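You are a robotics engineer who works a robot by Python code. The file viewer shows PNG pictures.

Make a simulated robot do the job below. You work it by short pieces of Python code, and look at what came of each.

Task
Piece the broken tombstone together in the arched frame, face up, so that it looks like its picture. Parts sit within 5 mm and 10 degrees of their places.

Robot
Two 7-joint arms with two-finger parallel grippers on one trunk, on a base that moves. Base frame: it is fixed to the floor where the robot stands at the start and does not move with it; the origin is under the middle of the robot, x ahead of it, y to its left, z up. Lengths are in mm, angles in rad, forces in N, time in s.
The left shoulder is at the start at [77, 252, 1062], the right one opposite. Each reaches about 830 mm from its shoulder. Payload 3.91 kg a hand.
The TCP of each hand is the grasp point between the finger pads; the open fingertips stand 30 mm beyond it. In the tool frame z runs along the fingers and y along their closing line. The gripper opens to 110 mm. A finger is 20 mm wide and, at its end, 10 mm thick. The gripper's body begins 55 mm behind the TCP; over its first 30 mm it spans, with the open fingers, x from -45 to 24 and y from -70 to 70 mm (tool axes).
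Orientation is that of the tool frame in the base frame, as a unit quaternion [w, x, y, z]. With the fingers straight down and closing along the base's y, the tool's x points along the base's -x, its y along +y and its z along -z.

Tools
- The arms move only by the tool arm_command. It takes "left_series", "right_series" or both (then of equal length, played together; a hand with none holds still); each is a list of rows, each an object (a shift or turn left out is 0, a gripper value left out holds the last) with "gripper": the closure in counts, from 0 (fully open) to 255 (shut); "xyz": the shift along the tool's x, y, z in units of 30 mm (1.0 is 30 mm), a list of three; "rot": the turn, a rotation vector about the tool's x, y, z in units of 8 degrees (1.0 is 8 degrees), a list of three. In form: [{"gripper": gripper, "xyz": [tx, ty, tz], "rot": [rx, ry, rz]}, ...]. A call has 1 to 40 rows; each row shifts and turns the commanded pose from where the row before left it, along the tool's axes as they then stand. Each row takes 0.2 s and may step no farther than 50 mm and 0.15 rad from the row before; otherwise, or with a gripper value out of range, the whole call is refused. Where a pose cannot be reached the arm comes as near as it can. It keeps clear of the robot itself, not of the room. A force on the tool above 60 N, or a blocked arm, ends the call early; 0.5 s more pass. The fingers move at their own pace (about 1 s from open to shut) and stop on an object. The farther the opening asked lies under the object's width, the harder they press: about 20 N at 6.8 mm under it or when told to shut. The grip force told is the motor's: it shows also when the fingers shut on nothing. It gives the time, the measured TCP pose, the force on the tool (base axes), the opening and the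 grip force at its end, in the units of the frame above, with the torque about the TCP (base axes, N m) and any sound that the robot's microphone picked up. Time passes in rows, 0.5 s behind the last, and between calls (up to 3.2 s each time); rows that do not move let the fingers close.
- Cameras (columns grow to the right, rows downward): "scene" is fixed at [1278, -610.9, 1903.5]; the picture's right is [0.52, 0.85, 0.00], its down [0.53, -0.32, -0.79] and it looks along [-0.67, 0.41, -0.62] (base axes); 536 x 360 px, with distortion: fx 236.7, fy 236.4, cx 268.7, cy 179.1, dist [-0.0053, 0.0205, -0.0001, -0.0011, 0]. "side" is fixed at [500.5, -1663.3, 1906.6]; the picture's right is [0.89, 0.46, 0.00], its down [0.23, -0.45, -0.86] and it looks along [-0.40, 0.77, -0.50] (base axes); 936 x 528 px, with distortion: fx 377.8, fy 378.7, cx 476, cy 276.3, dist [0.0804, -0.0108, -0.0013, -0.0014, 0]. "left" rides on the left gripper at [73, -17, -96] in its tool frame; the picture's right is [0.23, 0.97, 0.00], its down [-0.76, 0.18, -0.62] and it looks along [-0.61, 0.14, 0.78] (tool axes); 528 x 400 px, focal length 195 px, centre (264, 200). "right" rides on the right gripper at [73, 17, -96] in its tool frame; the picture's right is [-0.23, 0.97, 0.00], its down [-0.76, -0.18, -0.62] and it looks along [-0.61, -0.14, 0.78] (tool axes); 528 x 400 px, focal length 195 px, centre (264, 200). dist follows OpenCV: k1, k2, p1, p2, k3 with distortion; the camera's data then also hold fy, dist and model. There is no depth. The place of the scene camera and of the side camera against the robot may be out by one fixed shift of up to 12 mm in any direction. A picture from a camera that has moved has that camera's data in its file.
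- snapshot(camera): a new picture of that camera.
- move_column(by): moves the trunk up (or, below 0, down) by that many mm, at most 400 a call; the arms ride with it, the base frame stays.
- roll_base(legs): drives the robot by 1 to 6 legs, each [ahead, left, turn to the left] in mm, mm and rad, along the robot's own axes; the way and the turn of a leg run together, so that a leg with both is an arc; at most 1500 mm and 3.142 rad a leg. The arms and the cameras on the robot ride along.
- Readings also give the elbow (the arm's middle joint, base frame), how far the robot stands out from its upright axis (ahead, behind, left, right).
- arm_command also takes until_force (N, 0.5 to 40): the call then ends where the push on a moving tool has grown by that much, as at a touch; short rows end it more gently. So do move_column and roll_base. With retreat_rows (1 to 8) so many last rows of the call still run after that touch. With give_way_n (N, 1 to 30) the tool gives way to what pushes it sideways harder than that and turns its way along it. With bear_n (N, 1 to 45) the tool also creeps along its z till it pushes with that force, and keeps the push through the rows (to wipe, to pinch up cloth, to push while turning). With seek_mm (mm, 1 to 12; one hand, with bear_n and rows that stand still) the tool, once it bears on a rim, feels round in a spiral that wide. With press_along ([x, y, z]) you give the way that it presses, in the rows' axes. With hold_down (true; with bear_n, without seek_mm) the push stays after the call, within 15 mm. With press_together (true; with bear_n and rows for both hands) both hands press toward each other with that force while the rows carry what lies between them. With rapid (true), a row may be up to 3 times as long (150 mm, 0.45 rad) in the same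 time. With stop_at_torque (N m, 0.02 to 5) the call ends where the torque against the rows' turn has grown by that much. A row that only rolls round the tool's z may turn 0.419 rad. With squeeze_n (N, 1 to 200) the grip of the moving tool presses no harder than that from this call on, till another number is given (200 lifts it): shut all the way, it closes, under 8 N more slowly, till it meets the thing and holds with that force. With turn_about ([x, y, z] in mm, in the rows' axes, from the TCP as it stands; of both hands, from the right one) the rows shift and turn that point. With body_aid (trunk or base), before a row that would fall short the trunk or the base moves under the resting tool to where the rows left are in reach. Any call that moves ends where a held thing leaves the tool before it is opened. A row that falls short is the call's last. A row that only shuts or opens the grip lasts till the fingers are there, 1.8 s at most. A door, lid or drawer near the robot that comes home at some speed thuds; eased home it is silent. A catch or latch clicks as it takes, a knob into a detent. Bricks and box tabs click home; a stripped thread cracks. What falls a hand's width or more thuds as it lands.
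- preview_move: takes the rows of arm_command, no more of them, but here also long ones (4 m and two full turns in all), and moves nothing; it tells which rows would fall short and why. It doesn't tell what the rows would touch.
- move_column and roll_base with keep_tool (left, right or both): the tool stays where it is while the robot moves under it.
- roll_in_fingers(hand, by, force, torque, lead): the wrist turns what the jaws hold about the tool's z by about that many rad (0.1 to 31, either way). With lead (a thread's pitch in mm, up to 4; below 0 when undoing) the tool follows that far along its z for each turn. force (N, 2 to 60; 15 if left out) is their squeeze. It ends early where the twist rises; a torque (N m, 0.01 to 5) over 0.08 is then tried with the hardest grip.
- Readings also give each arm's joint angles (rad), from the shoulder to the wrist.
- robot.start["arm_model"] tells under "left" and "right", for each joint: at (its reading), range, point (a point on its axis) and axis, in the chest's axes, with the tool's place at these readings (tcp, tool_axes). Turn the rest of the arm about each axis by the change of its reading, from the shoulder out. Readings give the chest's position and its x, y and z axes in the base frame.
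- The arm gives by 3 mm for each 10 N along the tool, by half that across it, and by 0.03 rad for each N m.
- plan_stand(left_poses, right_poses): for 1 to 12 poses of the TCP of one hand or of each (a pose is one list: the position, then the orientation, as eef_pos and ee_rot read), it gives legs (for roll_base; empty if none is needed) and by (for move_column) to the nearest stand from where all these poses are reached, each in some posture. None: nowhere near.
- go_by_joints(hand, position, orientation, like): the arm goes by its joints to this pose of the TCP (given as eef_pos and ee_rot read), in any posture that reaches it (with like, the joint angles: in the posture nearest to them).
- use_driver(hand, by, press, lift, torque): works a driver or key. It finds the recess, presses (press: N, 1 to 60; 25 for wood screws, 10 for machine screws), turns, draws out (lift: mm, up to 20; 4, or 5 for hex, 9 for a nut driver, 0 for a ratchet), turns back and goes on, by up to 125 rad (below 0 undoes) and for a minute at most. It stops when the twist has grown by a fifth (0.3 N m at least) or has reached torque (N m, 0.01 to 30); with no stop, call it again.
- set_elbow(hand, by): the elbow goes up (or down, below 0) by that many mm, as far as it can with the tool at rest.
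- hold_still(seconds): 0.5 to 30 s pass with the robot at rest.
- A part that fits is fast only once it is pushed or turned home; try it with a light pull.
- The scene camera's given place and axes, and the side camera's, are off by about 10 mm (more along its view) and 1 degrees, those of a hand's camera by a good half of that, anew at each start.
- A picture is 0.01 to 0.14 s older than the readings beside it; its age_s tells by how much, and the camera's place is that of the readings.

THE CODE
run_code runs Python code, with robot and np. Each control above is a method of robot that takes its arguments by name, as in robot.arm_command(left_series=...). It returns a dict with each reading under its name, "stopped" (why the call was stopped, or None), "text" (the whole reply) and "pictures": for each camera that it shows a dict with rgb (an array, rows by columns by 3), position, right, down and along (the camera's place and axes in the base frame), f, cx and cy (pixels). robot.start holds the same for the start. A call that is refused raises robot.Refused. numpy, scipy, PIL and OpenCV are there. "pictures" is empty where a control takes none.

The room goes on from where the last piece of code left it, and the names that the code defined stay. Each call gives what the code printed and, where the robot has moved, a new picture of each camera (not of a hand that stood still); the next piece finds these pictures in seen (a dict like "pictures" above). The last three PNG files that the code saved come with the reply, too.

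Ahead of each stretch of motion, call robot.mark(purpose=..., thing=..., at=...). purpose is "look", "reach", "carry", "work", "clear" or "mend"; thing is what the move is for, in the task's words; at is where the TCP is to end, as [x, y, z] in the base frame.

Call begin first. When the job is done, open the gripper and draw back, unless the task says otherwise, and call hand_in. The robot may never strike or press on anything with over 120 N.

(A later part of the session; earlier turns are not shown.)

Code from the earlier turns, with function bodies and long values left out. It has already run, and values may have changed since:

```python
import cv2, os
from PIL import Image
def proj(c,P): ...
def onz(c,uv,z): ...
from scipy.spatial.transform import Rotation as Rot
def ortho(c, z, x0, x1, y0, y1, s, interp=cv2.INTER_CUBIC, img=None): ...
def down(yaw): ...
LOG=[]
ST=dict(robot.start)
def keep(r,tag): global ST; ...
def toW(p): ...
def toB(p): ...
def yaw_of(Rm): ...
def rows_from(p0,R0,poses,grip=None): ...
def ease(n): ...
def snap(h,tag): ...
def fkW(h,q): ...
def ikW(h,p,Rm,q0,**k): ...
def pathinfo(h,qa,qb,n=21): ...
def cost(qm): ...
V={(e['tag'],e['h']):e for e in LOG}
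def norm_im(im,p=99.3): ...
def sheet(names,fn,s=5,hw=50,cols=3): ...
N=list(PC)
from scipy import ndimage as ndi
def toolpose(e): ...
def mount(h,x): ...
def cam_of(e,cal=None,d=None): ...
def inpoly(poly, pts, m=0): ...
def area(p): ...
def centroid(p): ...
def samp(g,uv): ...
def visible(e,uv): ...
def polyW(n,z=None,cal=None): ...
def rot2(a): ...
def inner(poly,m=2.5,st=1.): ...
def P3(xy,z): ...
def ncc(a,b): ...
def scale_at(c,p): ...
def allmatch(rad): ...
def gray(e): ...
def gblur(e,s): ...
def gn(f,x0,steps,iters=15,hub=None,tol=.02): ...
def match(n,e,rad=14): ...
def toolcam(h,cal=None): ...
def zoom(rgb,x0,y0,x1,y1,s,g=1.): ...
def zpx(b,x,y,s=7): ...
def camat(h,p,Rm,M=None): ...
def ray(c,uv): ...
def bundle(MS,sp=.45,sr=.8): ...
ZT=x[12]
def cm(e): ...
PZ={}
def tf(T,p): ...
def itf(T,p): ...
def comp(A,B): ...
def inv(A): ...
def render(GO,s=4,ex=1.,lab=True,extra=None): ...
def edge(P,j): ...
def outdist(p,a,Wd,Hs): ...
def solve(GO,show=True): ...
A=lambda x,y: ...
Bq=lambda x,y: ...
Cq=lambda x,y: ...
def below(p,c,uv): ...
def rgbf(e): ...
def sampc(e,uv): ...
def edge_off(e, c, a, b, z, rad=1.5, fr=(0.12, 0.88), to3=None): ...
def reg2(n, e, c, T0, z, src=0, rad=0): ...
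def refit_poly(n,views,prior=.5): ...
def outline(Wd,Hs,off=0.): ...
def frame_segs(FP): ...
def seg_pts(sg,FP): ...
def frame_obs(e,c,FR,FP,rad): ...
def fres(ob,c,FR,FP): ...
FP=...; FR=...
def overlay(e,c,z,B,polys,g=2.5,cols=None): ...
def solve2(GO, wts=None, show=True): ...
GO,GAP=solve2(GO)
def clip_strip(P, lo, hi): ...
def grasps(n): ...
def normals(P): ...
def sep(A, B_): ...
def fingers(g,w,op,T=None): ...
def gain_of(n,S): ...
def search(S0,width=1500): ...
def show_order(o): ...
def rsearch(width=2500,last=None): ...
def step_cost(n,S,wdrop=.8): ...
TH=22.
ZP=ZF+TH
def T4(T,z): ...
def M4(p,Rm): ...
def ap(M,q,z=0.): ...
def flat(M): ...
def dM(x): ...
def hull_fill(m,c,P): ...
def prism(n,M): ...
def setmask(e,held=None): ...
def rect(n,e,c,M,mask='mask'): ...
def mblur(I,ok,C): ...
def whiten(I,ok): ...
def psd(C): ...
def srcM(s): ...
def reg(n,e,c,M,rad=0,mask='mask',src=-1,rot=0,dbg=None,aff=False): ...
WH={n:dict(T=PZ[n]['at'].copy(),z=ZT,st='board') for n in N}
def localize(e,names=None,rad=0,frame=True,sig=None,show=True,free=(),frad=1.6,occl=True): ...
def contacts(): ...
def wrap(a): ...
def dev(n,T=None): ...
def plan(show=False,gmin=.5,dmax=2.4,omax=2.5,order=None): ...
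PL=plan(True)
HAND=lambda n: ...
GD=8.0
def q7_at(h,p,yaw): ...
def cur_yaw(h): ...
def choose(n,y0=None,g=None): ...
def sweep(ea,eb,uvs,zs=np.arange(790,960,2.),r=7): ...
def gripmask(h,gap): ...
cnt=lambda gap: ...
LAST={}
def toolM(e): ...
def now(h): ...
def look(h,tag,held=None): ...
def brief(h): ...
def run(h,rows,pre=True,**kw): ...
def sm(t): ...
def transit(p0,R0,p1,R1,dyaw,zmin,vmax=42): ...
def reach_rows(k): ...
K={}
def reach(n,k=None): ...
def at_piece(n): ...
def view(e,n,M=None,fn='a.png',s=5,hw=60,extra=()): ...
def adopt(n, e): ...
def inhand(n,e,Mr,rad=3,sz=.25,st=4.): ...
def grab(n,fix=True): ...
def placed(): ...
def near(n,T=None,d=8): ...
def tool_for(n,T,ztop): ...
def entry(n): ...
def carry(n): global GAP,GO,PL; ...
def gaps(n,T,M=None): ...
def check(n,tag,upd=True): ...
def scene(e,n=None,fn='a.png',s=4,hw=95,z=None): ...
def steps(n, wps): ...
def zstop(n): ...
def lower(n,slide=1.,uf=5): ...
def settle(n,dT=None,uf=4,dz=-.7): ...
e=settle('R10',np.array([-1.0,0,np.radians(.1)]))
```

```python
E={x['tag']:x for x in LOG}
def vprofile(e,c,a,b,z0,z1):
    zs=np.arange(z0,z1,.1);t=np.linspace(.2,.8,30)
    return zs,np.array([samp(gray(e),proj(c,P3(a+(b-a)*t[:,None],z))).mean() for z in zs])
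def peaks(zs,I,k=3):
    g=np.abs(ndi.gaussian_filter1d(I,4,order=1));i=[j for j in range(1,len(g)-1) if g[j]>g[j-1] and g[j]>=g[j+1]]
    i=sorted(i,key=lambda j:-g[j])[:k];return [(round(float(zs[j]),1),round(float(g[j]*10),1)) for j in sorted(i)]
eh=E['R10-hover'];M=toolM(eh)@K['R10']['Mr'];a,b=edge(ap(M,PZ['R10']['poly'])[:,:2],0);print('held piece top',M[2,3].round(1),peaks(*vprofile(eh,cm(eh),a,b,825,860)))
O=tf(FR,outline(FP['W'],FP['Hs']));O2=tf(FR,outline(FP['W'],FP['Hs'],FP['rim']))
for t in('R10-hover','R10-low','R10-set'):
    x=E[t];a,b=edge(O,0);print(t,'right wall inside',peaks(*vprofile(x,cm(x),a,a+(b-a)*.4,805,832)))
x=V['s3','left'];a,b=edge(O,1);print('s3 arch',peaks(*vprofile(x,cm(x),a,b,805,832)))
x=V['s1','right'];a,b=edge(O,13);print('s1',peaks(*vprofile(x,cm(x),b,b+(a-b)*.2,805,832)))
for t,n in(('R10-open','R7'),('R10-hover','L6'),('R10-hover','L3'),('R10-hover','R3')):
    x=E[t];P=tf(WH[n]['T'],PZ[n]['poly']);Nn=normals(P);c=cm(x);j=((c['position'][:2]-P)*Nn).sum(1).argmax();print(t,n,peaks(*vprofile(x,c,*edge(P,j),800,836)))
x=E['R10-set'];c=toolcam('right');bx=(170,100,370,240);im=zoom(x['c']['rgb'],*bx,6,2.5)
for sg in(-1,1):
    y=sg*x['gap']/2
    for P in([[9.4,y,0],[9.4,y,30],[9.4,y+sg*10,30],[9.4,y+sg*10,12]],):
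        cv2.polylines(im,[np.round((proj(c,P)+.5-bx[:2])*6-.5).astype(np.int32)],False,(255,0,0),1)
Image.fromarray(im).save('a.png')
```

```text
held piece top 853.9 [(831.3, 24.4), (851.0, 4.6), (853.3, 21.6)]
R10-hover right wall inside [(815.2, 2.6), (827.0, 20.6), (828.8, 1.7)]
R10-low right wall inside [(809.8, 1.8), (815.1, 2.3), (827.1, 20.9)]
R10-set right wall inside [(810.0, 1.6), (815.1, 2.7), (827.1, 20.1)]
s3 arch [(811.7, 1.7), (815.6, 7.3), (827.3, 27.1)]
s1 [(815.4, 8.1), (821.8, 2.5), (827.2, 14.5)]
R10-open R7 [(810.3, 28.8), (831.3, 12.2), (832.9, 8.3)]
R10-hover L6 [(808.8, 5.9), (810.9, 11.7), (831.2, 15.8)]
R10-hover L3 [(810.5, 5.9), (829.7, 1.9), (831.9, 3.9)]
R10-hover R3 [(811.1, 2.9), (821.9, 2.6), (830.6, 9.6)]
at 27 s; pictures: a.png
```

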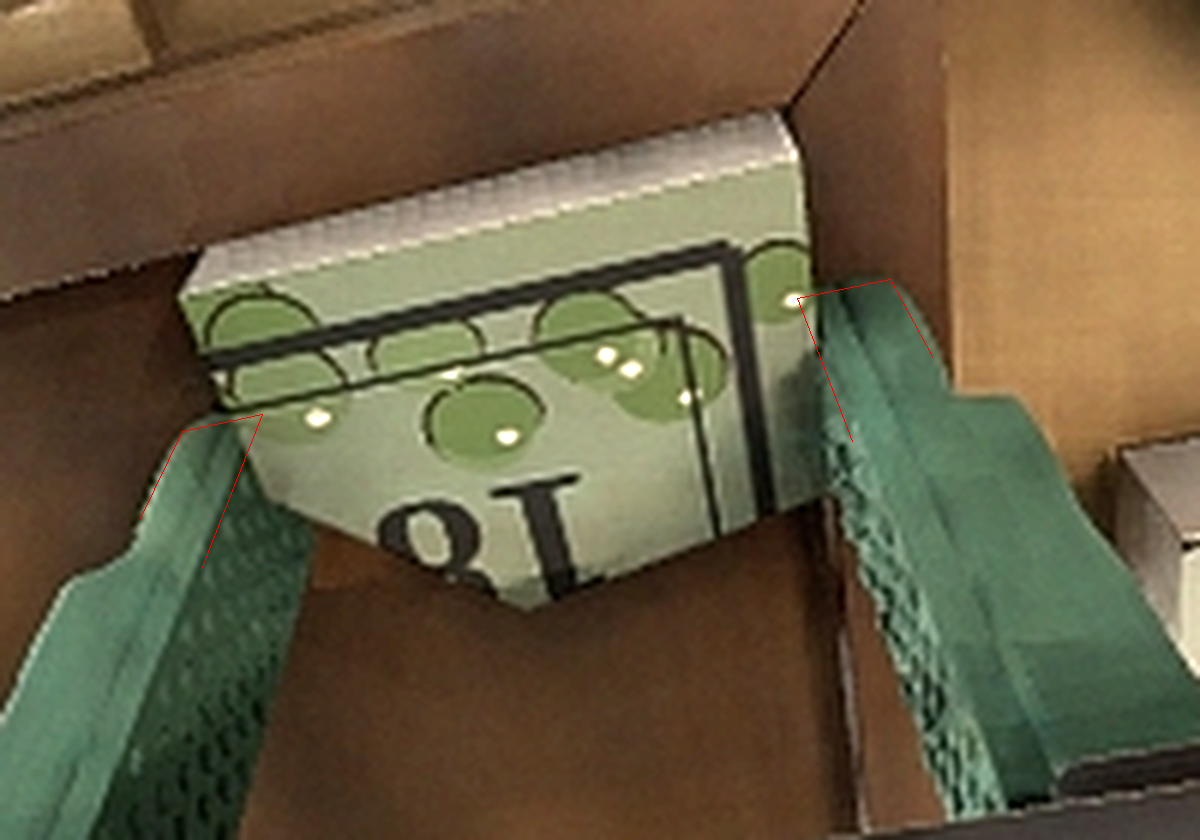

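```python
n='R10';k=K[n];Tg=k['T']+[-.5,.4,np.radians(.1)]
robot.mark(purpose='carry',thing='tombstone piece',at=toB(tool_for(n,Tg,ZP)[:3,3]).tolist())
p0,R0=now('right');d=np.r_[Tg[:2]-k['T'][:2],0]
rows=rows_from(p0,R0,[(p0+d*.7+[0,0,-.8],R0),(p0+d+[0,0,-1.6],R0),(p0+d+[0,0,-2.3],R0)])+[{},{},{}]
run('right',rows,pre=False);print(ST['right_wrist_torque']);e=check(n,'press')
```

```text
t 28.7 stopped: None | pos [389.6  56.7 862.5] gap 62.4 grip 20.5 F [0.2, 0.9, 2.5] q [2.096, 0.093, -1.559, 1.827, -1.611, 1.585, -1.408] ['left_mean force: [-0.37, 0.11, -0.09]', 'right_mean force: [0.81, -0.21, 2.73]']
[-0.13, 0.05, 0.03]
in hand: shift [-0.01  0.01  0.03] tilt mrad [0.5 0.3] turn 0.01° q 0.97 res 0.01
cam d [ 0.45 -0.24 -0.9   0.25 -0.3   0.02] frame edges 14 rms 0.37
  L3 -0.1 +0.2 -0.1° s1.001 q0.99 | L5 -0.1 +0.0 -0.1° s0.997 q0.99 | L6 -0.2 +0.1 -0.4° s0.998 q0.99 | R3 -0.2 +0.0 -0.2° s1.001 q0.99
piece: off goal [ 0.34 -0.56] -0.12° entry [ 1.9 -1.9] bottom over floor 1.85 tilt [0. 3.] gaps {'wallL': 0.74, 'foot': 0.65}
at 29 s; pictures: scene, side
```

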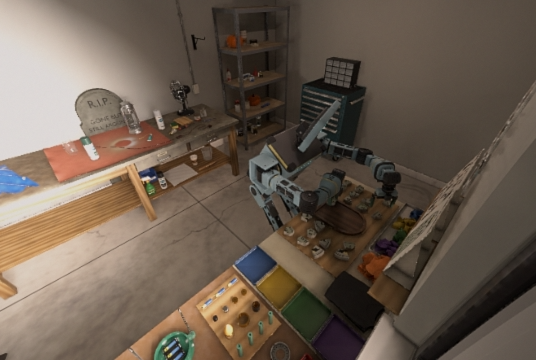

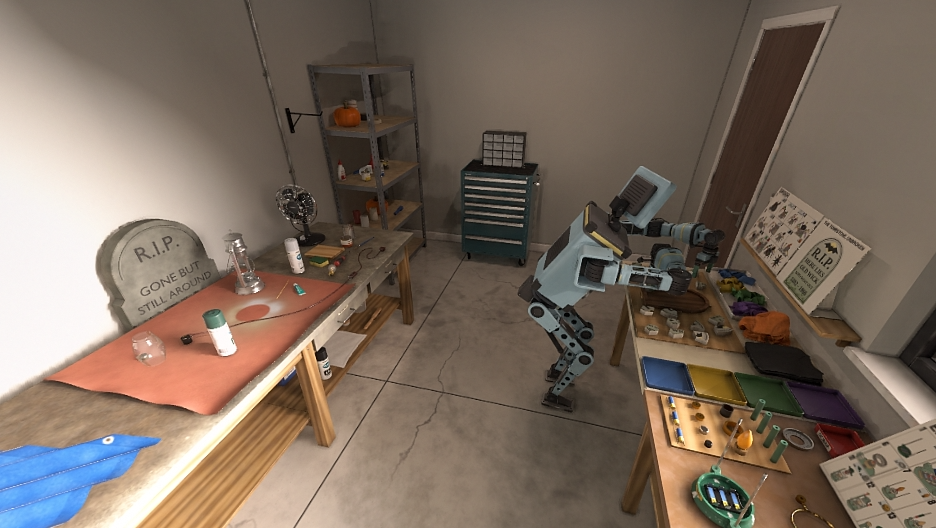

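```python
def measure_z(e,names):
    # top height and tilt of placed pieces from their apparent size
    c=cm(e);out={}
    for n in names:
        M=T4(WH[n]['T'],WH[n]['z']);o=reg(n,e,c,M,aff=True)
        if not o: continue
        x,r,H=gn(lambda x:np.r_[(proj(c,ap(M@dM(x),o['K']))-o['uv']).ravel()/.06,x[2]/5,x[3:5]/60],np.zeros(6),[.05,.05,.05,1,1,1],iters=20)
        out[n]=(round(float(WH[n]['z']+x[2]),1),x[3:5].round())
    return out
def release(n,extra=7):
    k=K[n];h=k['h'];p0,R0=now(h);g=ST[h+'_finger_gap']+extra
    robot.mark(purpose='clear',thing='tombstone piece',at=toB(p0+[0,0,28]).tolist())
    up=rows_from(p0,R0,[(p0+[0,0,z],R0) for z in(5,16,28)])
    run(h,[{'gripper':cnt(g)}]+up,pre=False)
    WH[n].update(T=k['T'].copy(),z=ZP,st='placed');return after(n)
def after(n,h=None,tag='free'):
    e=look(h or K[n]['h'],n+'-'+tag);loc=localize(e,free=tuple(near(n,WH[n]['T'],4)),rad=2)
    for m in placed():
        if m in loc and loc[m]['ncc']>.85:
            d=np.abs((loc[m]['T']-WH[m]['T'])*[1,1,25]).max();w=1 if(m==n or d>.35) else .4*min(1,.9/loc[m]['res'])
            WH[m]['T']=WH[m]['T']+w*(loc[m]['T']-WH[m]['T'])
    d=dev(n);print(n,'from its place',d[:2].round(2),'%.2f°'%np.degrees(d[2]),'gaps',{a:b for a,b in gaps(n,WH[n]['T']).items() if a!=n},'height',measure_z(e,near(n,WH[n]['T'],4)))
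    return e
ZP=839.;TH=24.
e=release('R10');scene(e,'R10');
```

```text
t 30.1 stopped: None | pos [388.3  56.1 888.1] gap 69.3 grip 0.0 F [-0.3, -0.1, 0.9] q [2.133, 0.089, -1.515, 1.827, -1.564, 1.62, -1.405] []
cam d [ 0.15  0.23  0.06  0.25 -0.13  0.12] frame edges 17 rms 0.72
  L3 +0.2 +0.2 -0.1° s0.999 q1.00 | L5 +0.1 -0.2 -0.1° s0.995 q0.99 | L6 +0.1 +0.0 -0.2° s0.998 q0.98 | R3 +0.0 +0.1 -0.2° s0.998 q0.98 | R4 +0.1 -0.0 -0.1° s0.995 q0.95 | R10 +0.3 +0.1 -0.0° s0.997 q0.98
R10 from its place [ 0.47 -0.37] -0.12° gaps {'wallL': 0.68, 'foot': 0.96} height {'R10': (838.6, array([0., 4.]))}
at 30 s; pictures: scene, right, side, a.png
```

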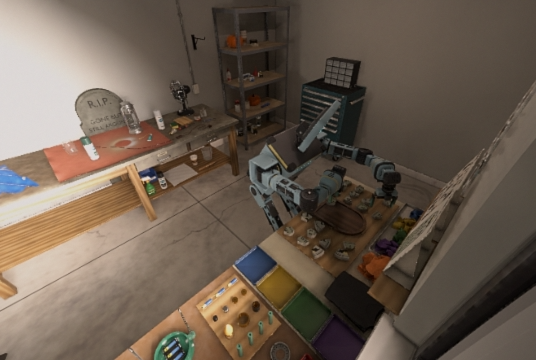

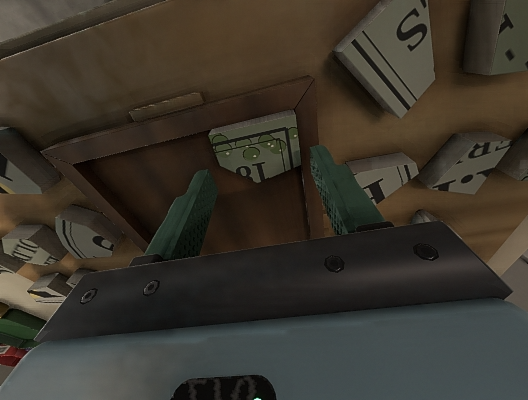

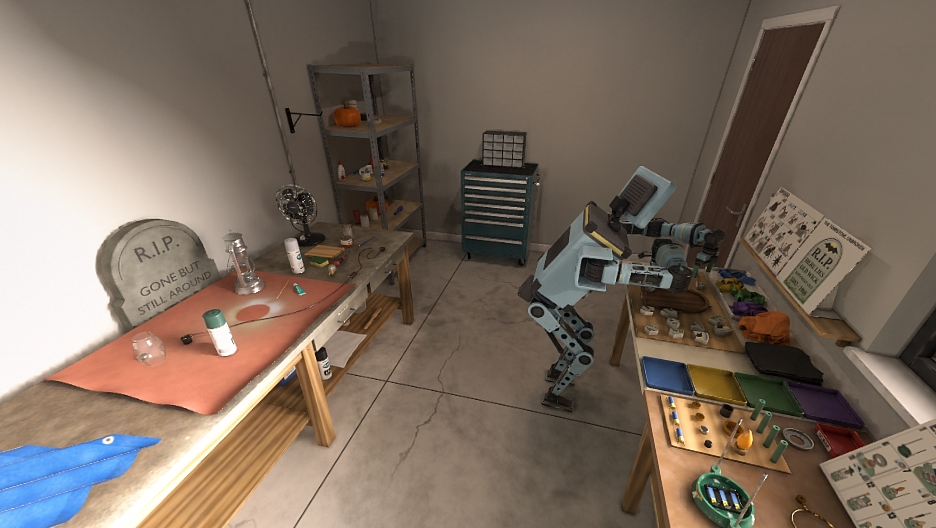

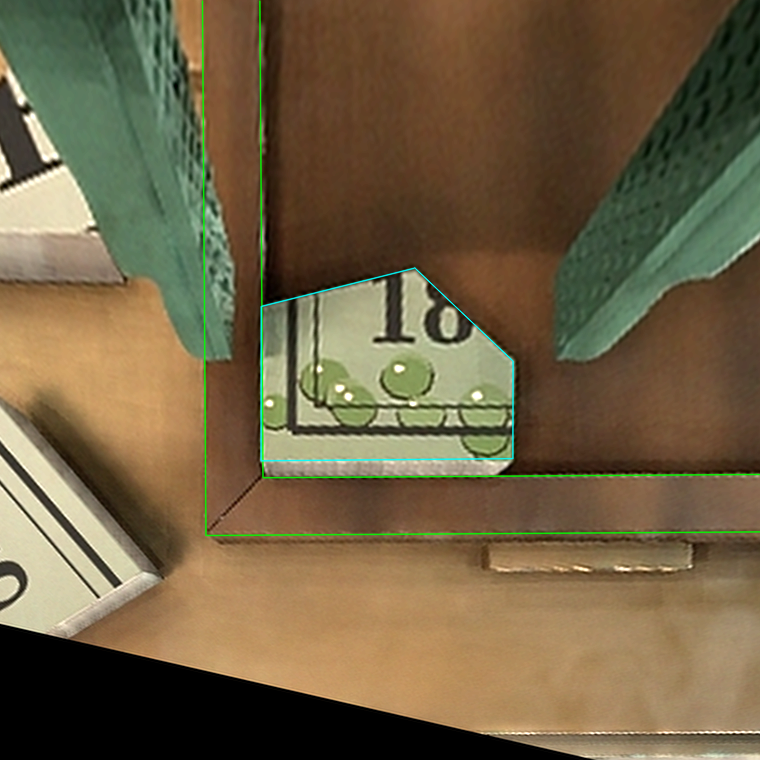

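```python
def inhand(n,e,Mr,rad=3,sz=.25,st=4.):
    c=toolcam(e['h']);e2=dict(e);e2['mask']=e['gmask']
    o=reg(n,e2,c,Mr,rad=rad,rot=6 if rad else 0,aff=True);M0=K[n].get('Mr0',Mr)
    def f(x): return np.r_[(proj(c,ap(M0@dM(x),o['K']))-o['uv']).ravel()/.06,x[2]/sz,x[3:5]/st]
    x,r,H=gn(f,np.zeros(6),[.05,.05,.05,1,1,1],iters=20)
    if np.abs(r[:8]*.06).max()>.15:
        sz=3;st=60;x,r,H=gn(f,x,[.05,.05,.05,1,1,1],iters=20);print('  !! it sits differently in the hand')
    print('in hand: shift',x[:3].round(2),'tilt mrad',x[3:5].round(1),'turn %.2f°'%np.degrees(x[5]/1000),'q %.2f'%o['ncc'],'res',np.abs(r[:8]*.06).max().round(2))
    return M0@dM(x)
def grab(n,fix=True):
    k=K[n];h=k['h'];e0=k['e0'];adopt(n,e0);Mr=np.linalg.inv(toolM(e0))@T4(WH[n]['T'],ZT)
    rows=[];d=k['rel'][:3,3]-[0,0,30-GD]
    if fix and (abs(d[0])>2.3 or abs(d[2])>1.5 or abs(d[1])>3.5):
        rows=[{'xyz':[float(v) for v in d/30]},{}];Mr=M4(-d,np.eye(3))@Mr
    robot.mark(purpose='reach',thing='tombstone piece',at=toB(k['p']).tolist())
    run(h,rows+[{'gripper':255}],pre=False);k.pop('Mr0',None)
    e=look(h,n+'-shut');k['Mr']=k['Mr0']=inhand(n,e,Mr,sz=.4);WH[n]['st']='held';setmask(e,(n,k['Mr']));localize(e,frame=False)
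    M=toolM(e)@k['Mr'];print('piece top at',M[:3,3].round(2),'tilt',(M[:2,2]*1000).round(1),'width',round(k['g']['w'],1),'depth %.1f'%(30-k['Mr'][2,3]));return e
def gap_ok(n): return abs(ST[K[n]['h']+'_finger_gap']-K[n]['g']['w']+1)<3
PL=plan()
e=reach('R8');im=view(e,'R8',fn=None)
assert np.abs(K['R8']['rel'][:2,3]).max()<4
e=grab('R8');Image.fromarray(np.hstack([im,view(e,'R8',toolM(e)@K['R8']['Mr'],fn=None)])).save('a.png')
```

```text
t 35.4 stopped: None | pos [ 656.2 -163.7  856.8] gap 58.5 grip 0.1 F [0.1, -0.2, -0.6] q [2.089, 0.349, -1.525, 1.044, -1.627, 1.567, 0.061] []
cam d [ 0.8   0.09 -0.11 -0.13  0.04 -0.29] frame edges 8 rms 0.21
  R8 -0.5 -0.0 -0.1° s0.996 q0.99
grip point in tool axes [-0.79 -0.28  1.75] turn 0.5° tilt [8.7 2.6] tool [ 656.4 -163.8  854.8] aim [ 656.2 -163.9  853.1]
outline moved by [0.4 0.3 0.2 0.1 0.2]
t 36.8 stopped: None | pos [ 655.6 -163.2  854.6] gap 44.3 grip 19.5 F [0.3, 0.7, 0.1] q [2.087, 0.351, -1.525, 1.044, -1.628, 1.564, 0.061] ['left_mean force: [0.05, 0.13, -0.31]', 'right_mean force: [-0.08, 0.22, 0.01]']
in hand: shift [-0.25 -0.96 -0.66] tilt mrad [-0.4 -5.5] turn -0.16° q 0.98 res 0.05
cam d [0. 0. 0. 0. 0. 0.] frame edges 0 rms 0.00
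  
piece top at [ 648.75 -165.96  831.09] tilt [-5.7  1.9] width 45.2 depth 7.4
at 37 s; pictures: scene, right, side, a.png
```

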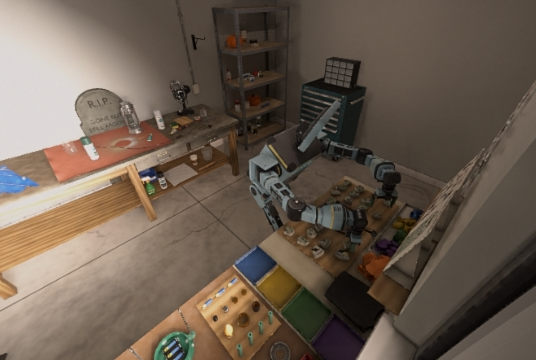

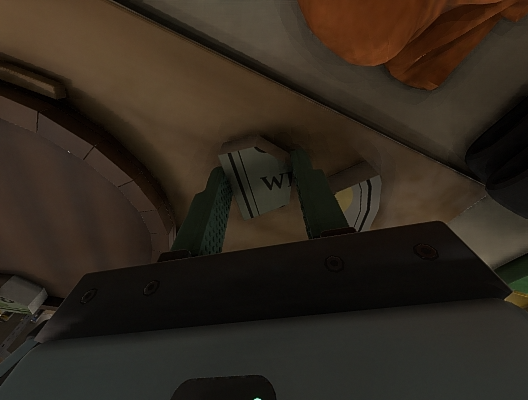

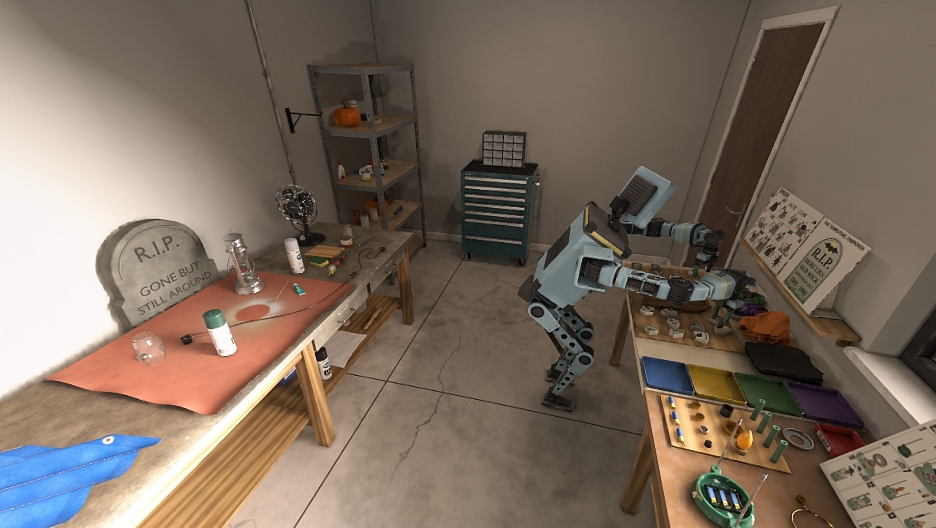

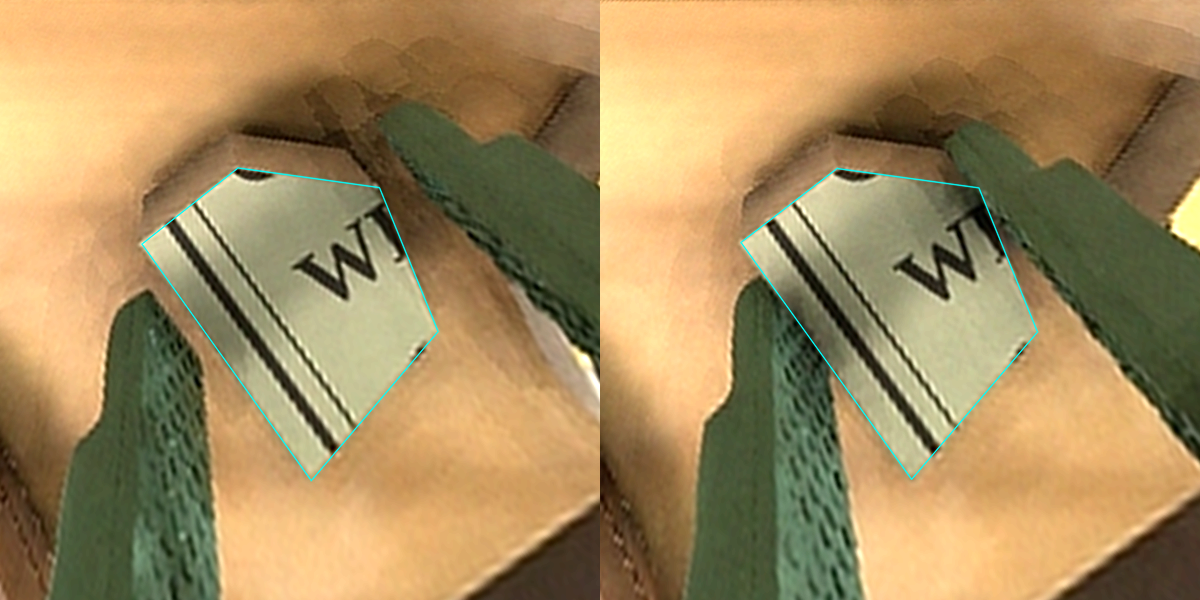

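```python
def check(n,tag):
    k=K[n];h=k['h'];e=look(h,n+'-'+tag,(n,k['Mr']));k['Mr']=inhand(n,e,k['Mr'],rad=0,sz=.3,st=5);setmask(e,(n,k['Mr']))
    loc=localize(e)
    for m in placed():
        if m in loc and loc[m]['ncc']>.88 and loc[m]['res']<1.4 and loc[m]['fr']>.6 and np.abs((loc[m]['T']-WH[m]['T'])*[1,1,25]).max()>.45: WH[m]['T']=loc[m]['T'];print('  (%s has shifted)'%m)
    M=toolM(e)@k['Mr'];T=flat(M);T[2]=PL[n]['T'][2]+wrap(T[2]-PL[n]['T'][2]);k['T']=T;k['z']=M[2,3];k['e']=e
    print('piece: off goal',(T-PL[n]['T'])[:2].round(2),'%.2f°'%np.degrees(T[2]-PL[n]['T'][2]),'entry',PL[n]['off'].round(1),'clear %.1f'%PL[n]['c'],'bottom over floor %.2f'%(M[2,3]-ZP),'tilt',(M[:2,2]*1000).round(1),'gaps',gaps(n,T))
    return e
e=carry('R8');scene(e,'R8');
```

```text
t 40.1 stopped: None | pos [442.8  69.9 892.4] gap 44.3 grip 19.7 F [0.0, -0.1, -1.3] q [2.135, 0.045, -1.508, 1.607, -1.567, 1.637, 1.548] []
in hand: shift [-0.07 -0.04 -0.06] tilt mrad [ 4.2 -2.6] turn 0.05° q 0.99 res 0.03
cam d [ 1.91 -0.07 -0.23  0.26 -0.16  0.07] frame edges 14 rms 0.51
  L1 -0.0 +0.2 -0.2° s0.998 q0.96 | L2 +0.0 +0.2 -0.1° s1.005 q0.89 | L4 +0.0 -0.2 -0.0° s0.998 q0.98 | L5 -0.0 -0.0 -0.1° s0.998 q0.99 | L6 -0.0 -0.0 -0.1° s1.002 q0.99 | L8 -0.2 -0.0 +0.0° s1.000 q1.00 | R1 -0.1 +0.2 -0.1° s0.999 q0.99
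piece: off goal [3.98 1.68] -0.14° entry [ 2.2 -1.9] clear 2.2 bottom over floor 29.95 tilt [-1.3  2.7] gaps {'R10': 4.84, 'wallL': -1.16}
at 40 s; pictures: scene, right, side, a.png
```

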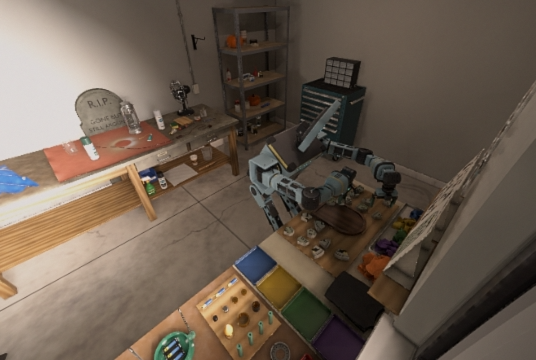

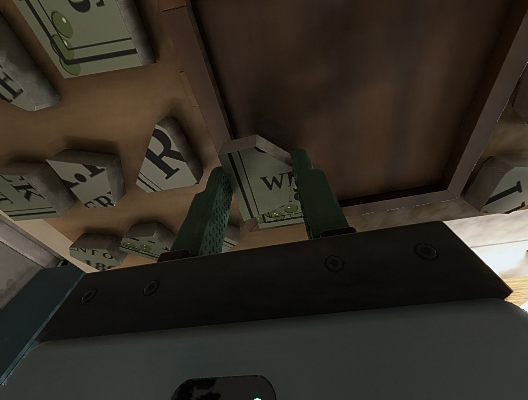

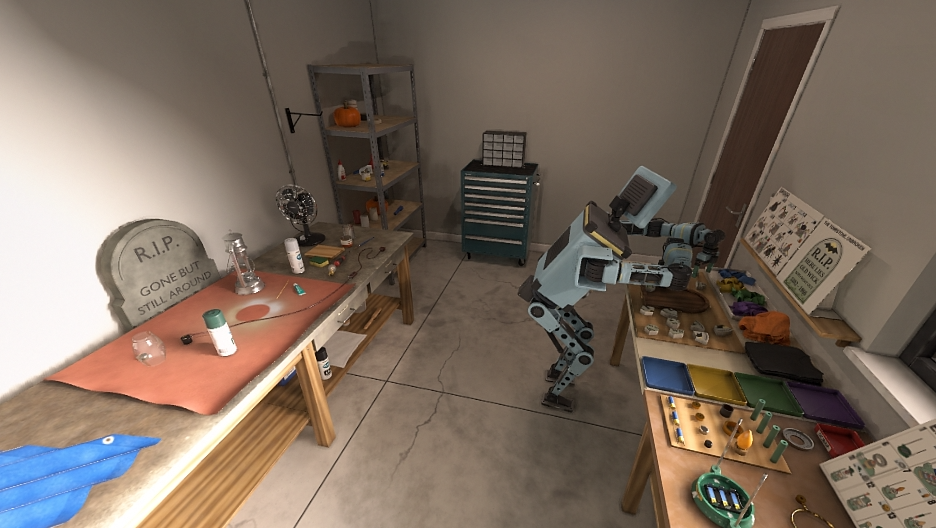

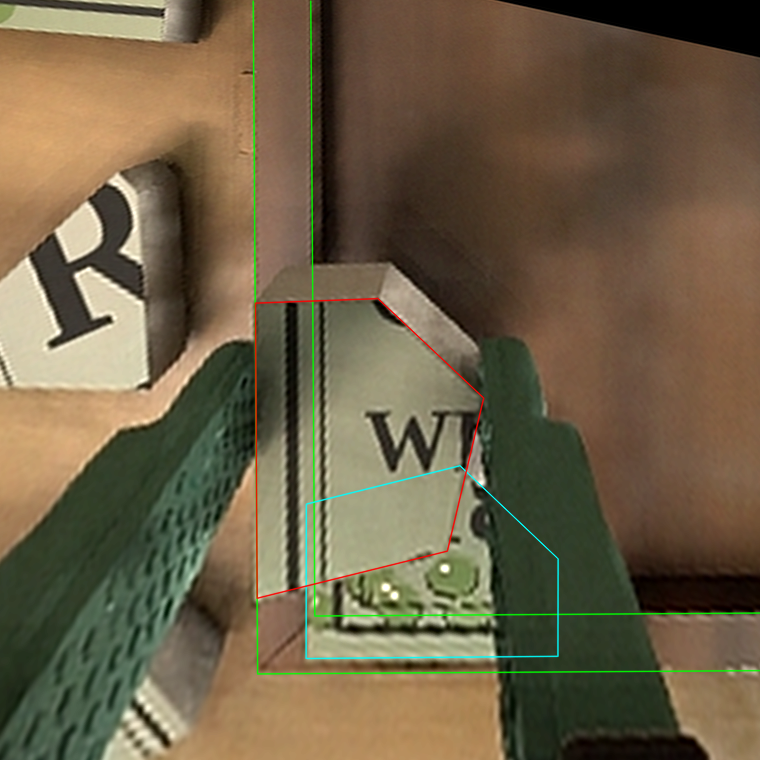

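```python
def lower(n,slide=1.,over=.3,uf=9,touch=True):
    k=K[n];E=entry(n);Tg=PL[n]['T'];z0=k['z'];z1=zstop(n);o=PL[n]['off'];L=np.linalg.norm(o)
    Ts=E+(Tg-E)*slide-(np.r_[o/L*over,0] if L>.8 and slide==1 else 0)
    zc=(ZP if near(n) else FP['z'])+TH+2.5;zc=min(zc,z0-.5);far=np.linalg.norm((E-k['T'])[:2])>2
    wps=([(k['T']+(E-k['T'])*.7,(z0+zc)/2)] if far else [])+[(E,zc)]
    m=max(2,int(np.ceil((zc-z1)/4.8)));wps+=[(E,z) for z in np.linspace(zc,z1+.4,m+1)[1:]]
    wps+=[((E+Ts)/2,z1),(Ts,z1)] if L*slide>.3 else [(E,z1)]
    if not k['drop'] and touch: wps+=[(Ts,ZP-.5)]
    robot.mark(purpose='carry',thing='tombstone piece',at=toB(tool_for(n,Tg,wps[-1][1])[:3,3]).tolist())
    run(k['h'],steps(n,wps),pre=False,until_force=uf);return check(n,'low')
e=lower('R8');scene(e,'R8');
```

```text
t 42.5 stopped: None | pos [438.4  64.9 863.2] gap 44.3 grip 20.1 F [1.8, -1.4, 3.6] q [2.089, 0.063, -1.546, 1.639, -1.621, 1.593, 1.562] []
in hand: shift [-0.11 -0.06 -0.12] tilt mrad [ 5.9 -3.3] turn 0.03° q 0.99 res 0.03
cam d [ 0.09  0.28 -0.17  0.12 -0.04 -0.03] frame edges 6 rms 0.24
  L5 +0.1 +0.0 -0.1° s0.998 q0.99 | L6 +0.1 -0.0 -0.1° s1.002 q0.99 | L8 -0.0 -0.0 +0.0° s1.001 q1.00 | R10 -0.1 -0.2 -0.1° s0.996 q0.98
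piece: off goal [ 1.29 -1.72] -0.12° entry [ 2.2 -1.9] clear 2.2 bottom over floor 0.29 tilt [-8.8 -4.7] gaps {'R10': 1.39, 'wallL': 2.24}
at 43 s; pictures: scene, right, side, a.png
```

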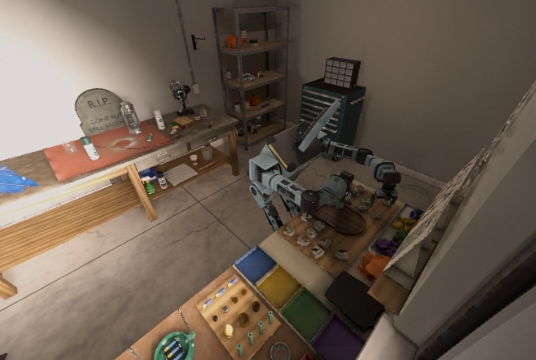

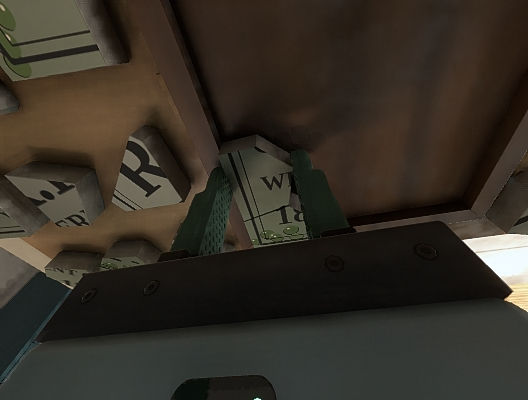

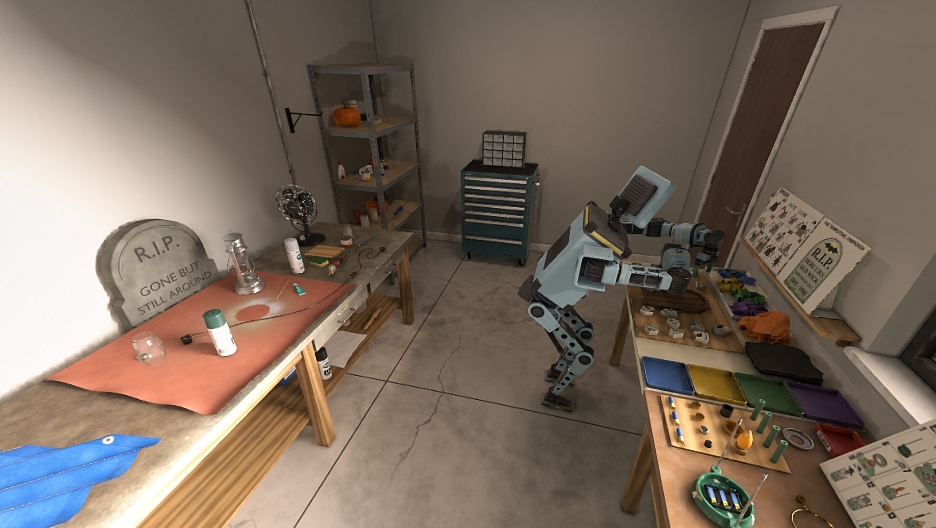

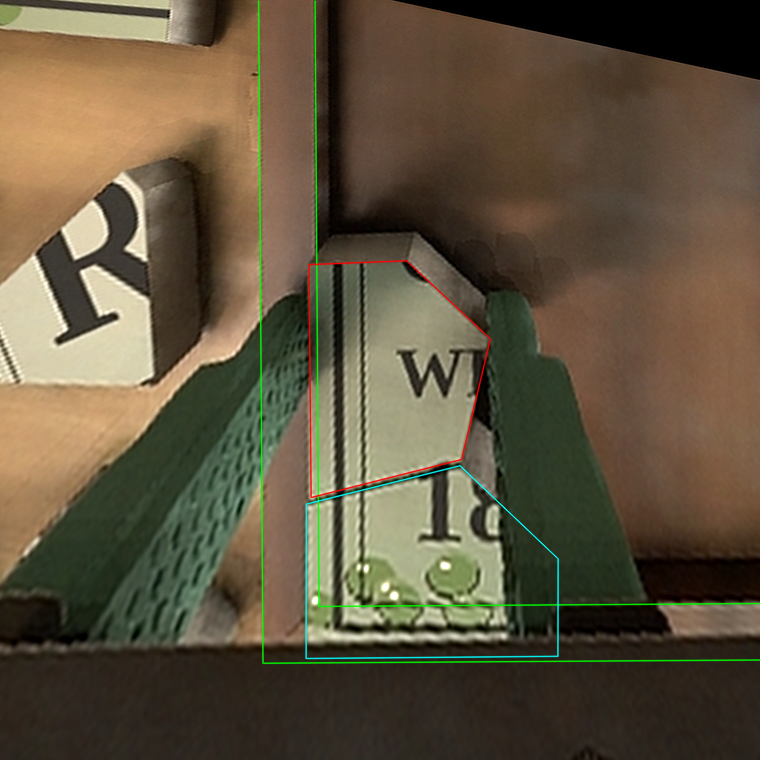

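```python
E={x['tag']:x for x in LOG}
for t in('R10-hover','R10-low','R10-free','R8-open','R8-shut','R8-hover','R8-low'):
    x=E[t];print(t,'age',x['c']['age_s'],'reading',toW(x['p']).round(1),'camera data',x['tp'][0].round(1),'located',toolM(x)[:3,3].round(1),'tilt',(toolM(x)[:2,2]*1000).round(1),'yaw %.4f'%yaw_of(toolM(x)[:3,:3]))
x=dict(tag='x',h='right',c=seen['right'],gap=ST['right_finger_gap']);x['tp']=toolpose(x);setmask(x,('R8',K['R8']['Mr']));localize(x);print(x['tp'][0].round(1),toolM(x)[:3,3].round(1))
print(ST['text'])
```

```text
R10-hover age 0.042 reading [392.6  53.7 877.3] camera data [392.7  54.5 875.6] located [392.8  54.2 875.7] tilt [-0.7  0.8] yaw 0.0017
R10-low age 0.045 reading [390.6  56.7 861.6] camera data [391.8  56.  860.8] located [391.3  56.9 860.6] tilt [-1.6  0.5] yaw 0.0017
R10-free age 0.034 reading [388.3  56.1 888.1] camera data [389.7  57.2 886.8] located [389.9  57.4 886.9] tilt [2.9 4.3] yaw 0.0018
R8-open age 0.042 reading [ 656.2 -163.7  856.8] camera data [ 655.6 -163.9  854.9] located [ 656.4 -163.8  854.8] tilt [8.6 3. ] yaw -2.5115
R8-shut age 0.044 reading [ 655.6 -163.2  854.6] camera data [ 655.7 -164.3  853.7] located [ 655.7 -164.3  853.7] tilt [8.8 1.6] yaw -2.5085
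R8-hover age 0.016 reading [442.8  69.9 892.4] camera data [441.6  69.2 891.9] located [443.5  69.1 891.6] tilt [ 1.3 -3.6] yaw -3.1282
R8-low age 0.02 reading [438.4  64.9 863.2] camera data [440.6  65.3 862.2] located [440.7  65.5 862. ] tilt [7.3 2.9] yaw -3.1274
cam d [ 0.09  0.28 -0.17  0.12 -0.04 -0.04] frame edges 6 rms 0.24
  L5 +0.1 +0.0 -0.1° s0.999 q1.00 | L6 +0.1 -0.0 -0.1° s1.002 q0.99 | L8 -0.0 -0.0 +0.0° s1.001 q1.00 | R10 -0.1 -0.2 -0.1° s0.996 q0.98
[440.6  65.3 862.2] [440.7  65.5 862. ]
clock: 42.5
left_eef_pos: [742.2, 515.5, 904.9]
left_ee_rot: [-0.002, 0.281, 0.96, 0.0]
left_wrist_force: [0.2, 1.1, 0.1]
left_wrist_torque: [-0.06, -0.01, 0.02]
left_finger_gap: 110.0
left_grasp_force: 0.1
left_joint angles: [2.075, 0.421, -1.34, 1.14, 1.435, -1.74, -0.093]
left_elbow: [458.7, 628.2, 1045.5]
right_eef_pos: [571.9, 349.8, 863.2]
right_ee_rot: [-0.002, 0.993, 0.119, 0.003]
right_wrist_force: [1.8, -1.4, 3.6]
right_wrist_torque: [-0.12, -0.1, 0.01]
right_finger_gap: 44.3
right_grasp_force: 20.1
right_joint angles: [2.089, 0.063, -1.546, 1.639, -1.621, 1.593, 1.562]
right_elbow: [612.9, 43.3, 1049.2]
right joints allow a turn about the tool's z of: [1.396, -4.538]
trunk travel left (down, up): [-323.0, 191.0]
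robot x, y, heading: [159.2, 188.9, 0.224]
stands out: [701.0, 312.0, 437.0, 315.0]
chest position: [215.6, 202.6, 1072.8]
chest axes: [[0.8236, 0.1894, -0.5345], [-0.2241, 0.9746, 0.0001], [0.521, 0.1197, 0.8451]]
at 43 s; pictures: none, as the robot has not moved
```

```python
n='R8';k=K[n];p0,R0=now('right')
robot.mark(purpose='carry',thing='tombstone piece',at=toB(tool_for(n,PL[n]['T'],ZP)[:3,3]).tolist())
run('right',rows_from(p0,R0,[(p0+[0,0,2.8],R0)])+[{},{}],pre=False);e=check(n,'ease')
```

```text
t 43.2 stopped: None | pos [439.2  65.1 865.7] gap 44.3 grip 20.0 F [1.2, -0.1, -1.4] q [2.091, 0.063, -1.543, 1.639, -1.616, 1.595, 1.56] ['left_mean force: [-0.15, -0.15, 0.29]', 'right_mean force: [-0.09, 0.37, -0.12]']
in hand: shift [-0.15 -0.08 -0.15] tilt mrad [ 7.7 -2.4] turn 0.04° q 0.99 res 0.04
cam d [ 0.78  0.26 -0.24 -0.14 -0.04 -0.24] frame edges 9 rms 0.20
  L5 -0.0 +0.0 -0.1° s0.999 q1.00 | L6 +0.0 -0.0 -0.1° s1.002 q0.99 | R10 -0.3 -0.2 -0.1° s0.997 q0.97
piece: off goal [ 0.75 -1.37] -0.09° entry [ 2.2 -1.9] clear 2.2 bottom over floor 1.95 tilt [-7.3 -7.2] gaps {'R10': 0.94, 'wallL': 1.9}
at 43 s; pictures: scene, side
```

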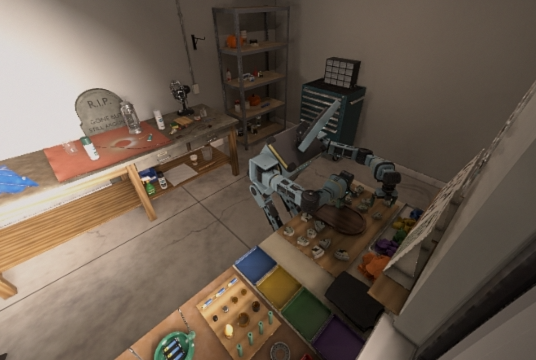

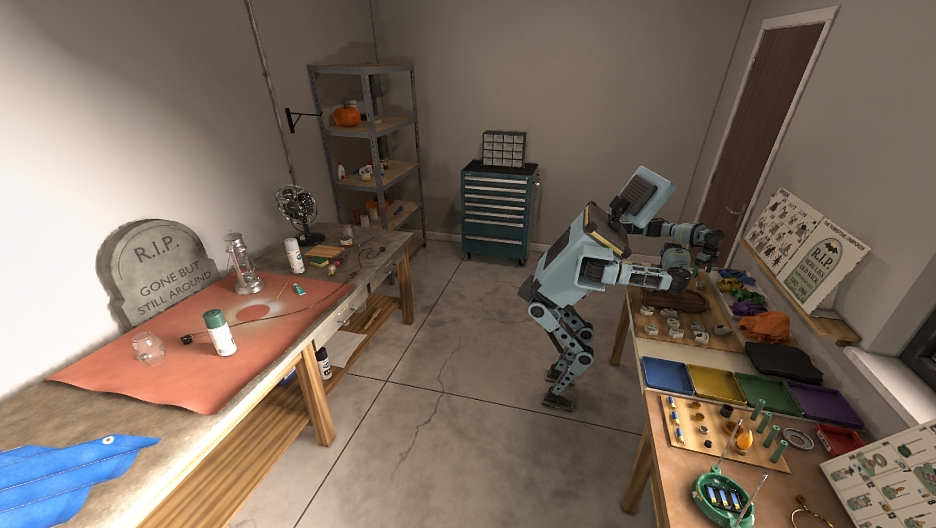

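```python
MOV=[]
def run(h,rows,pre=True,**kw):
    if pre:
        t=robot.preview_move(**{h+'_series':rows})['text']
        if 'every row is in reach' not in t: raise RuntimeError(t)
    m=dict(h=h,rows=rows,e0=LAST.get(h),st0=dict(ST),kw=kw)
    r=robot.arm_command(**{h+'_series':rows},**kw);keep(r,'');LAST[h]=None;brief(h);m['st1']=dict(ST);m['i']=len(LOG);MOV.append(m);return r
def settle(n,dT=None,over=.5,uf=9,dz=-.2):
    k=K[n];d=PL[n]['T']-k['T'] if dT is None else np.array(dT,float);L=np.linalg.norm(d[:2])
    if L>.3: d[:2]*=1+over/L
    Tg=k['T']+d;p0,R0=now(k['h']);Rz=Rot.from_euler('z',d[2]).as_matrix();c=np.r_[k['T'][:2],p0[2]];p1=c+Rz@(p0-c)+np.r_[d[:2],0];R1=Rz@R0
    z1=(ZP+(30-k['Mr'][2,3])+1.0 if k['drop'] else ZP+dz)-k['z']
    ps=[(p1+[0,0,max(z1,-1.) if k['drop'] else min(0,z1+1.7)],R1),(p1+[0,0,min(z1,0)],R1)]
    robot.mark(purpose='carry',thing='tombstone piece',at=toB(ps[-1][0]).tolist())
    run(k['h'],rows_from(p0,R0,ps),pre=False,until_force=uf);print('asked',d.round(2));return check(n,'set')
e=settle('R8');scene(e,'R8');
```

```text
t 43.9 stopped: None | pos [436.7  66.  863.9] gap 44.3 grip 20.1 F [0.4, -0.8, 0.8] q [2.089, 0.058, -1.546, 1.639, -1.621, 1.595, 1.567] []
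asked [-1.    1.81  0.  ]
in hand: shift [-0.13 -0.08 -0.14] tilt mrad [ 7.5 -2.6] turn 0.03° q 0.99 res 0.04
cam d [ 2.1   0.32  0.04 -0.07  0.02 -0.46] frame edges 9 rms 0.23
  L5 -0.0 -0.0 -0.1° s0.998 q1.00 | L6 +0.0 -0.1 -0.0° s1.002 q0.99 | R10 -0.3 -0.2 +0.1° s0.996 q0.97
piece: off goal [-0.69 -0.05] -0.17° entry [ 2.2 -1.9] clear 2.2 bottom over floor 0.20 tilt [-8.7 -5.3] gaps {'R10': -0.1, 'wallL': 0.52}
at 44 s; pictures: scene, side, a.png
```

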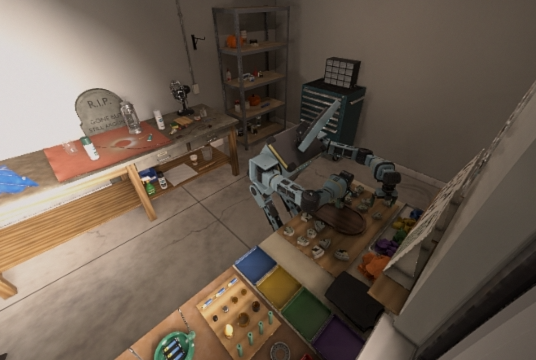

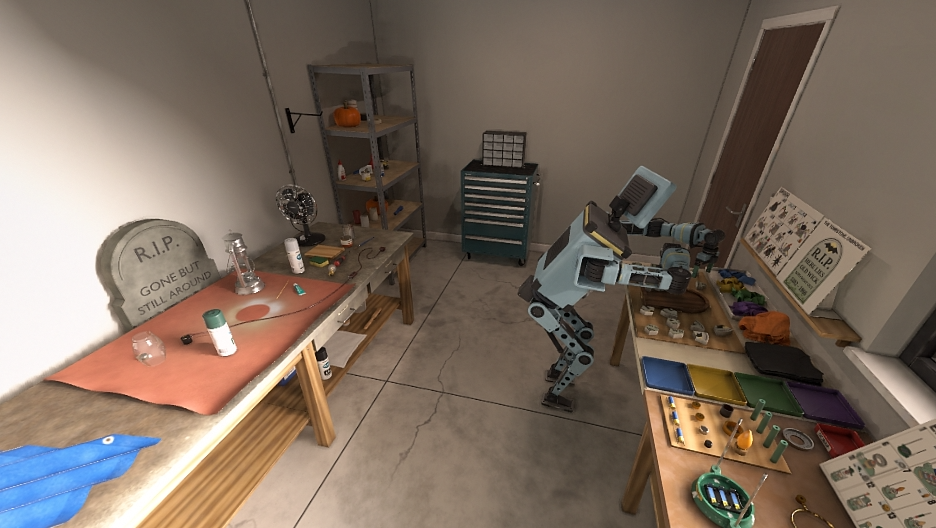

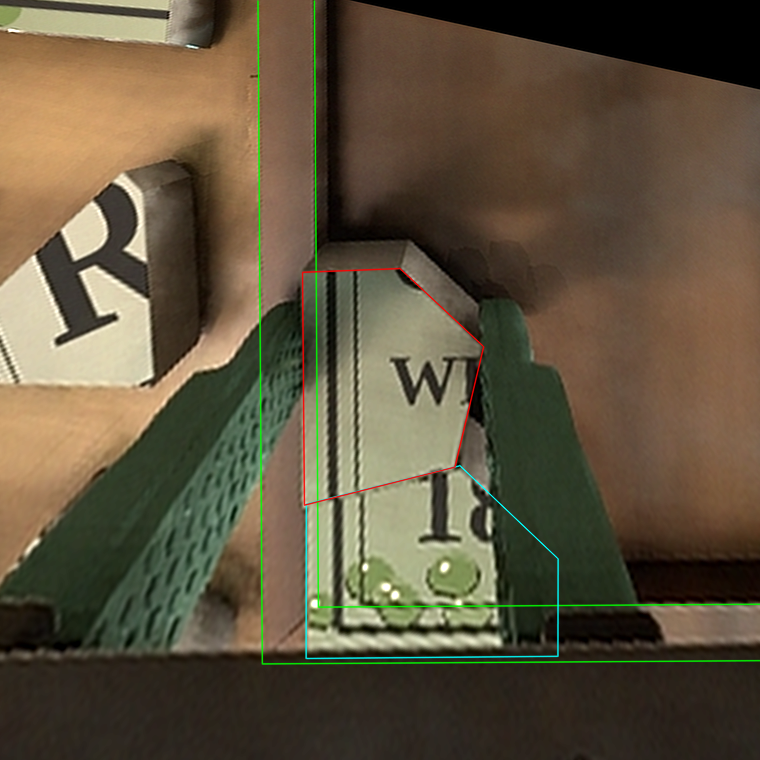

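```python
def reach_rows(k):
    h=k['h'];p0,R0=now(h);top=k['p']+[0,0,28];dy=k['yaw']-cur_yaw(h);dy=wrap(k['yaw']-yaw_of(R0))+2*np.pi*round((dy-wrap(k['yaw']-yaw_of(R0)))/(2*np.pi))
    ps=transit(p0,R0,top,down(k['yaw']),dy,894)+[(k['p']+[0,0,z],down(k['yaw'])) for z in(16,5,0,0)]
    return rows_from(p0,R0,ps,[cnt(k['g']['w']+14)]+[None]*(len(ps)-1))
def planned(n):
    # grip for n as things will stand at its turn
    return choose(n,cur_yaw(HAND(n)))
e=release('R8');im=scene(e,'R8',fn=None);PL=plan()
e=reach('R2',planned('R2'));Image.fromarray(np.hstack([im,view(e,'R2',fn=None,s=4,hw=95)])).save('a.png')
```

```text
t 45.4 stopped: None | pos [437.1  67.4 889.9] gap 51.6 grip 0.0 F [-0.1, 0.2, -0.9] q [2.124, 0.058, -1.506, 1.637, -1.576, 1.628, 1.566] []
cam d [ 1.85  0.38  0.54  0.07  0.   -1.49] frame edges 15 rms 0.43
  L1 -0.1 +0.0 +0.1° s0.998 q0.97 | L2 -0.1 +0.0 +0.1° s1.004 q0.89 | L4 -0.0 -0.2 -0.0° s0.998 q0.98 | L5 -0.1 -0.0 -0.1° s0.998 q0.99 | L6 -0.0 -0.0 -0.1° s1.002 q0.99 | L8 -0.2 -0.0 +0.1° s1.000 q1.00 | R1 +0.1 +0.2 +0.1° s0.999 q0.99 | R8 -0.2 +0.1 +0.0° s1.003 q0.99 | R10 -0.4 -0.3 +0.2° s0.998 q0.96
R8 from its place [-1.1   0.45] -0.14° gaps {'R10': 0.18, 'wallL': 0.47} height {'R8': (839.5, array([ 0., -7.])), 'R10': (838.3, array([ 6., -6.]))}
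t 49.0 stopped: None | pos [ 351.5 -324.7  855.9] gap 65.3 grip 0.0 F [-0.7, 0.8, 0.6] q [1.955, 1.381, -1.436, 2.412, -1.625, 1.567, 0.066] []
cam d [ 1.29 -0.03  0.06  0.   -0.09 -0.01] frame edges 0 rms 0.00
  R2 -0.2 +0.1 -0.1° s1.001 q0.98 | R5 -0.2 +0.0 -0.1° s1.002 q0.99
grip point in tool axes [-0.37 -1.65  2.32] turn 0.2° tilt [-0.1 -0. ] tool [ 352.4 -324.7  855.4] aim [ 351.  -324.2  853.1]
at 49 s; pictures: scene, right, side, a.png
```

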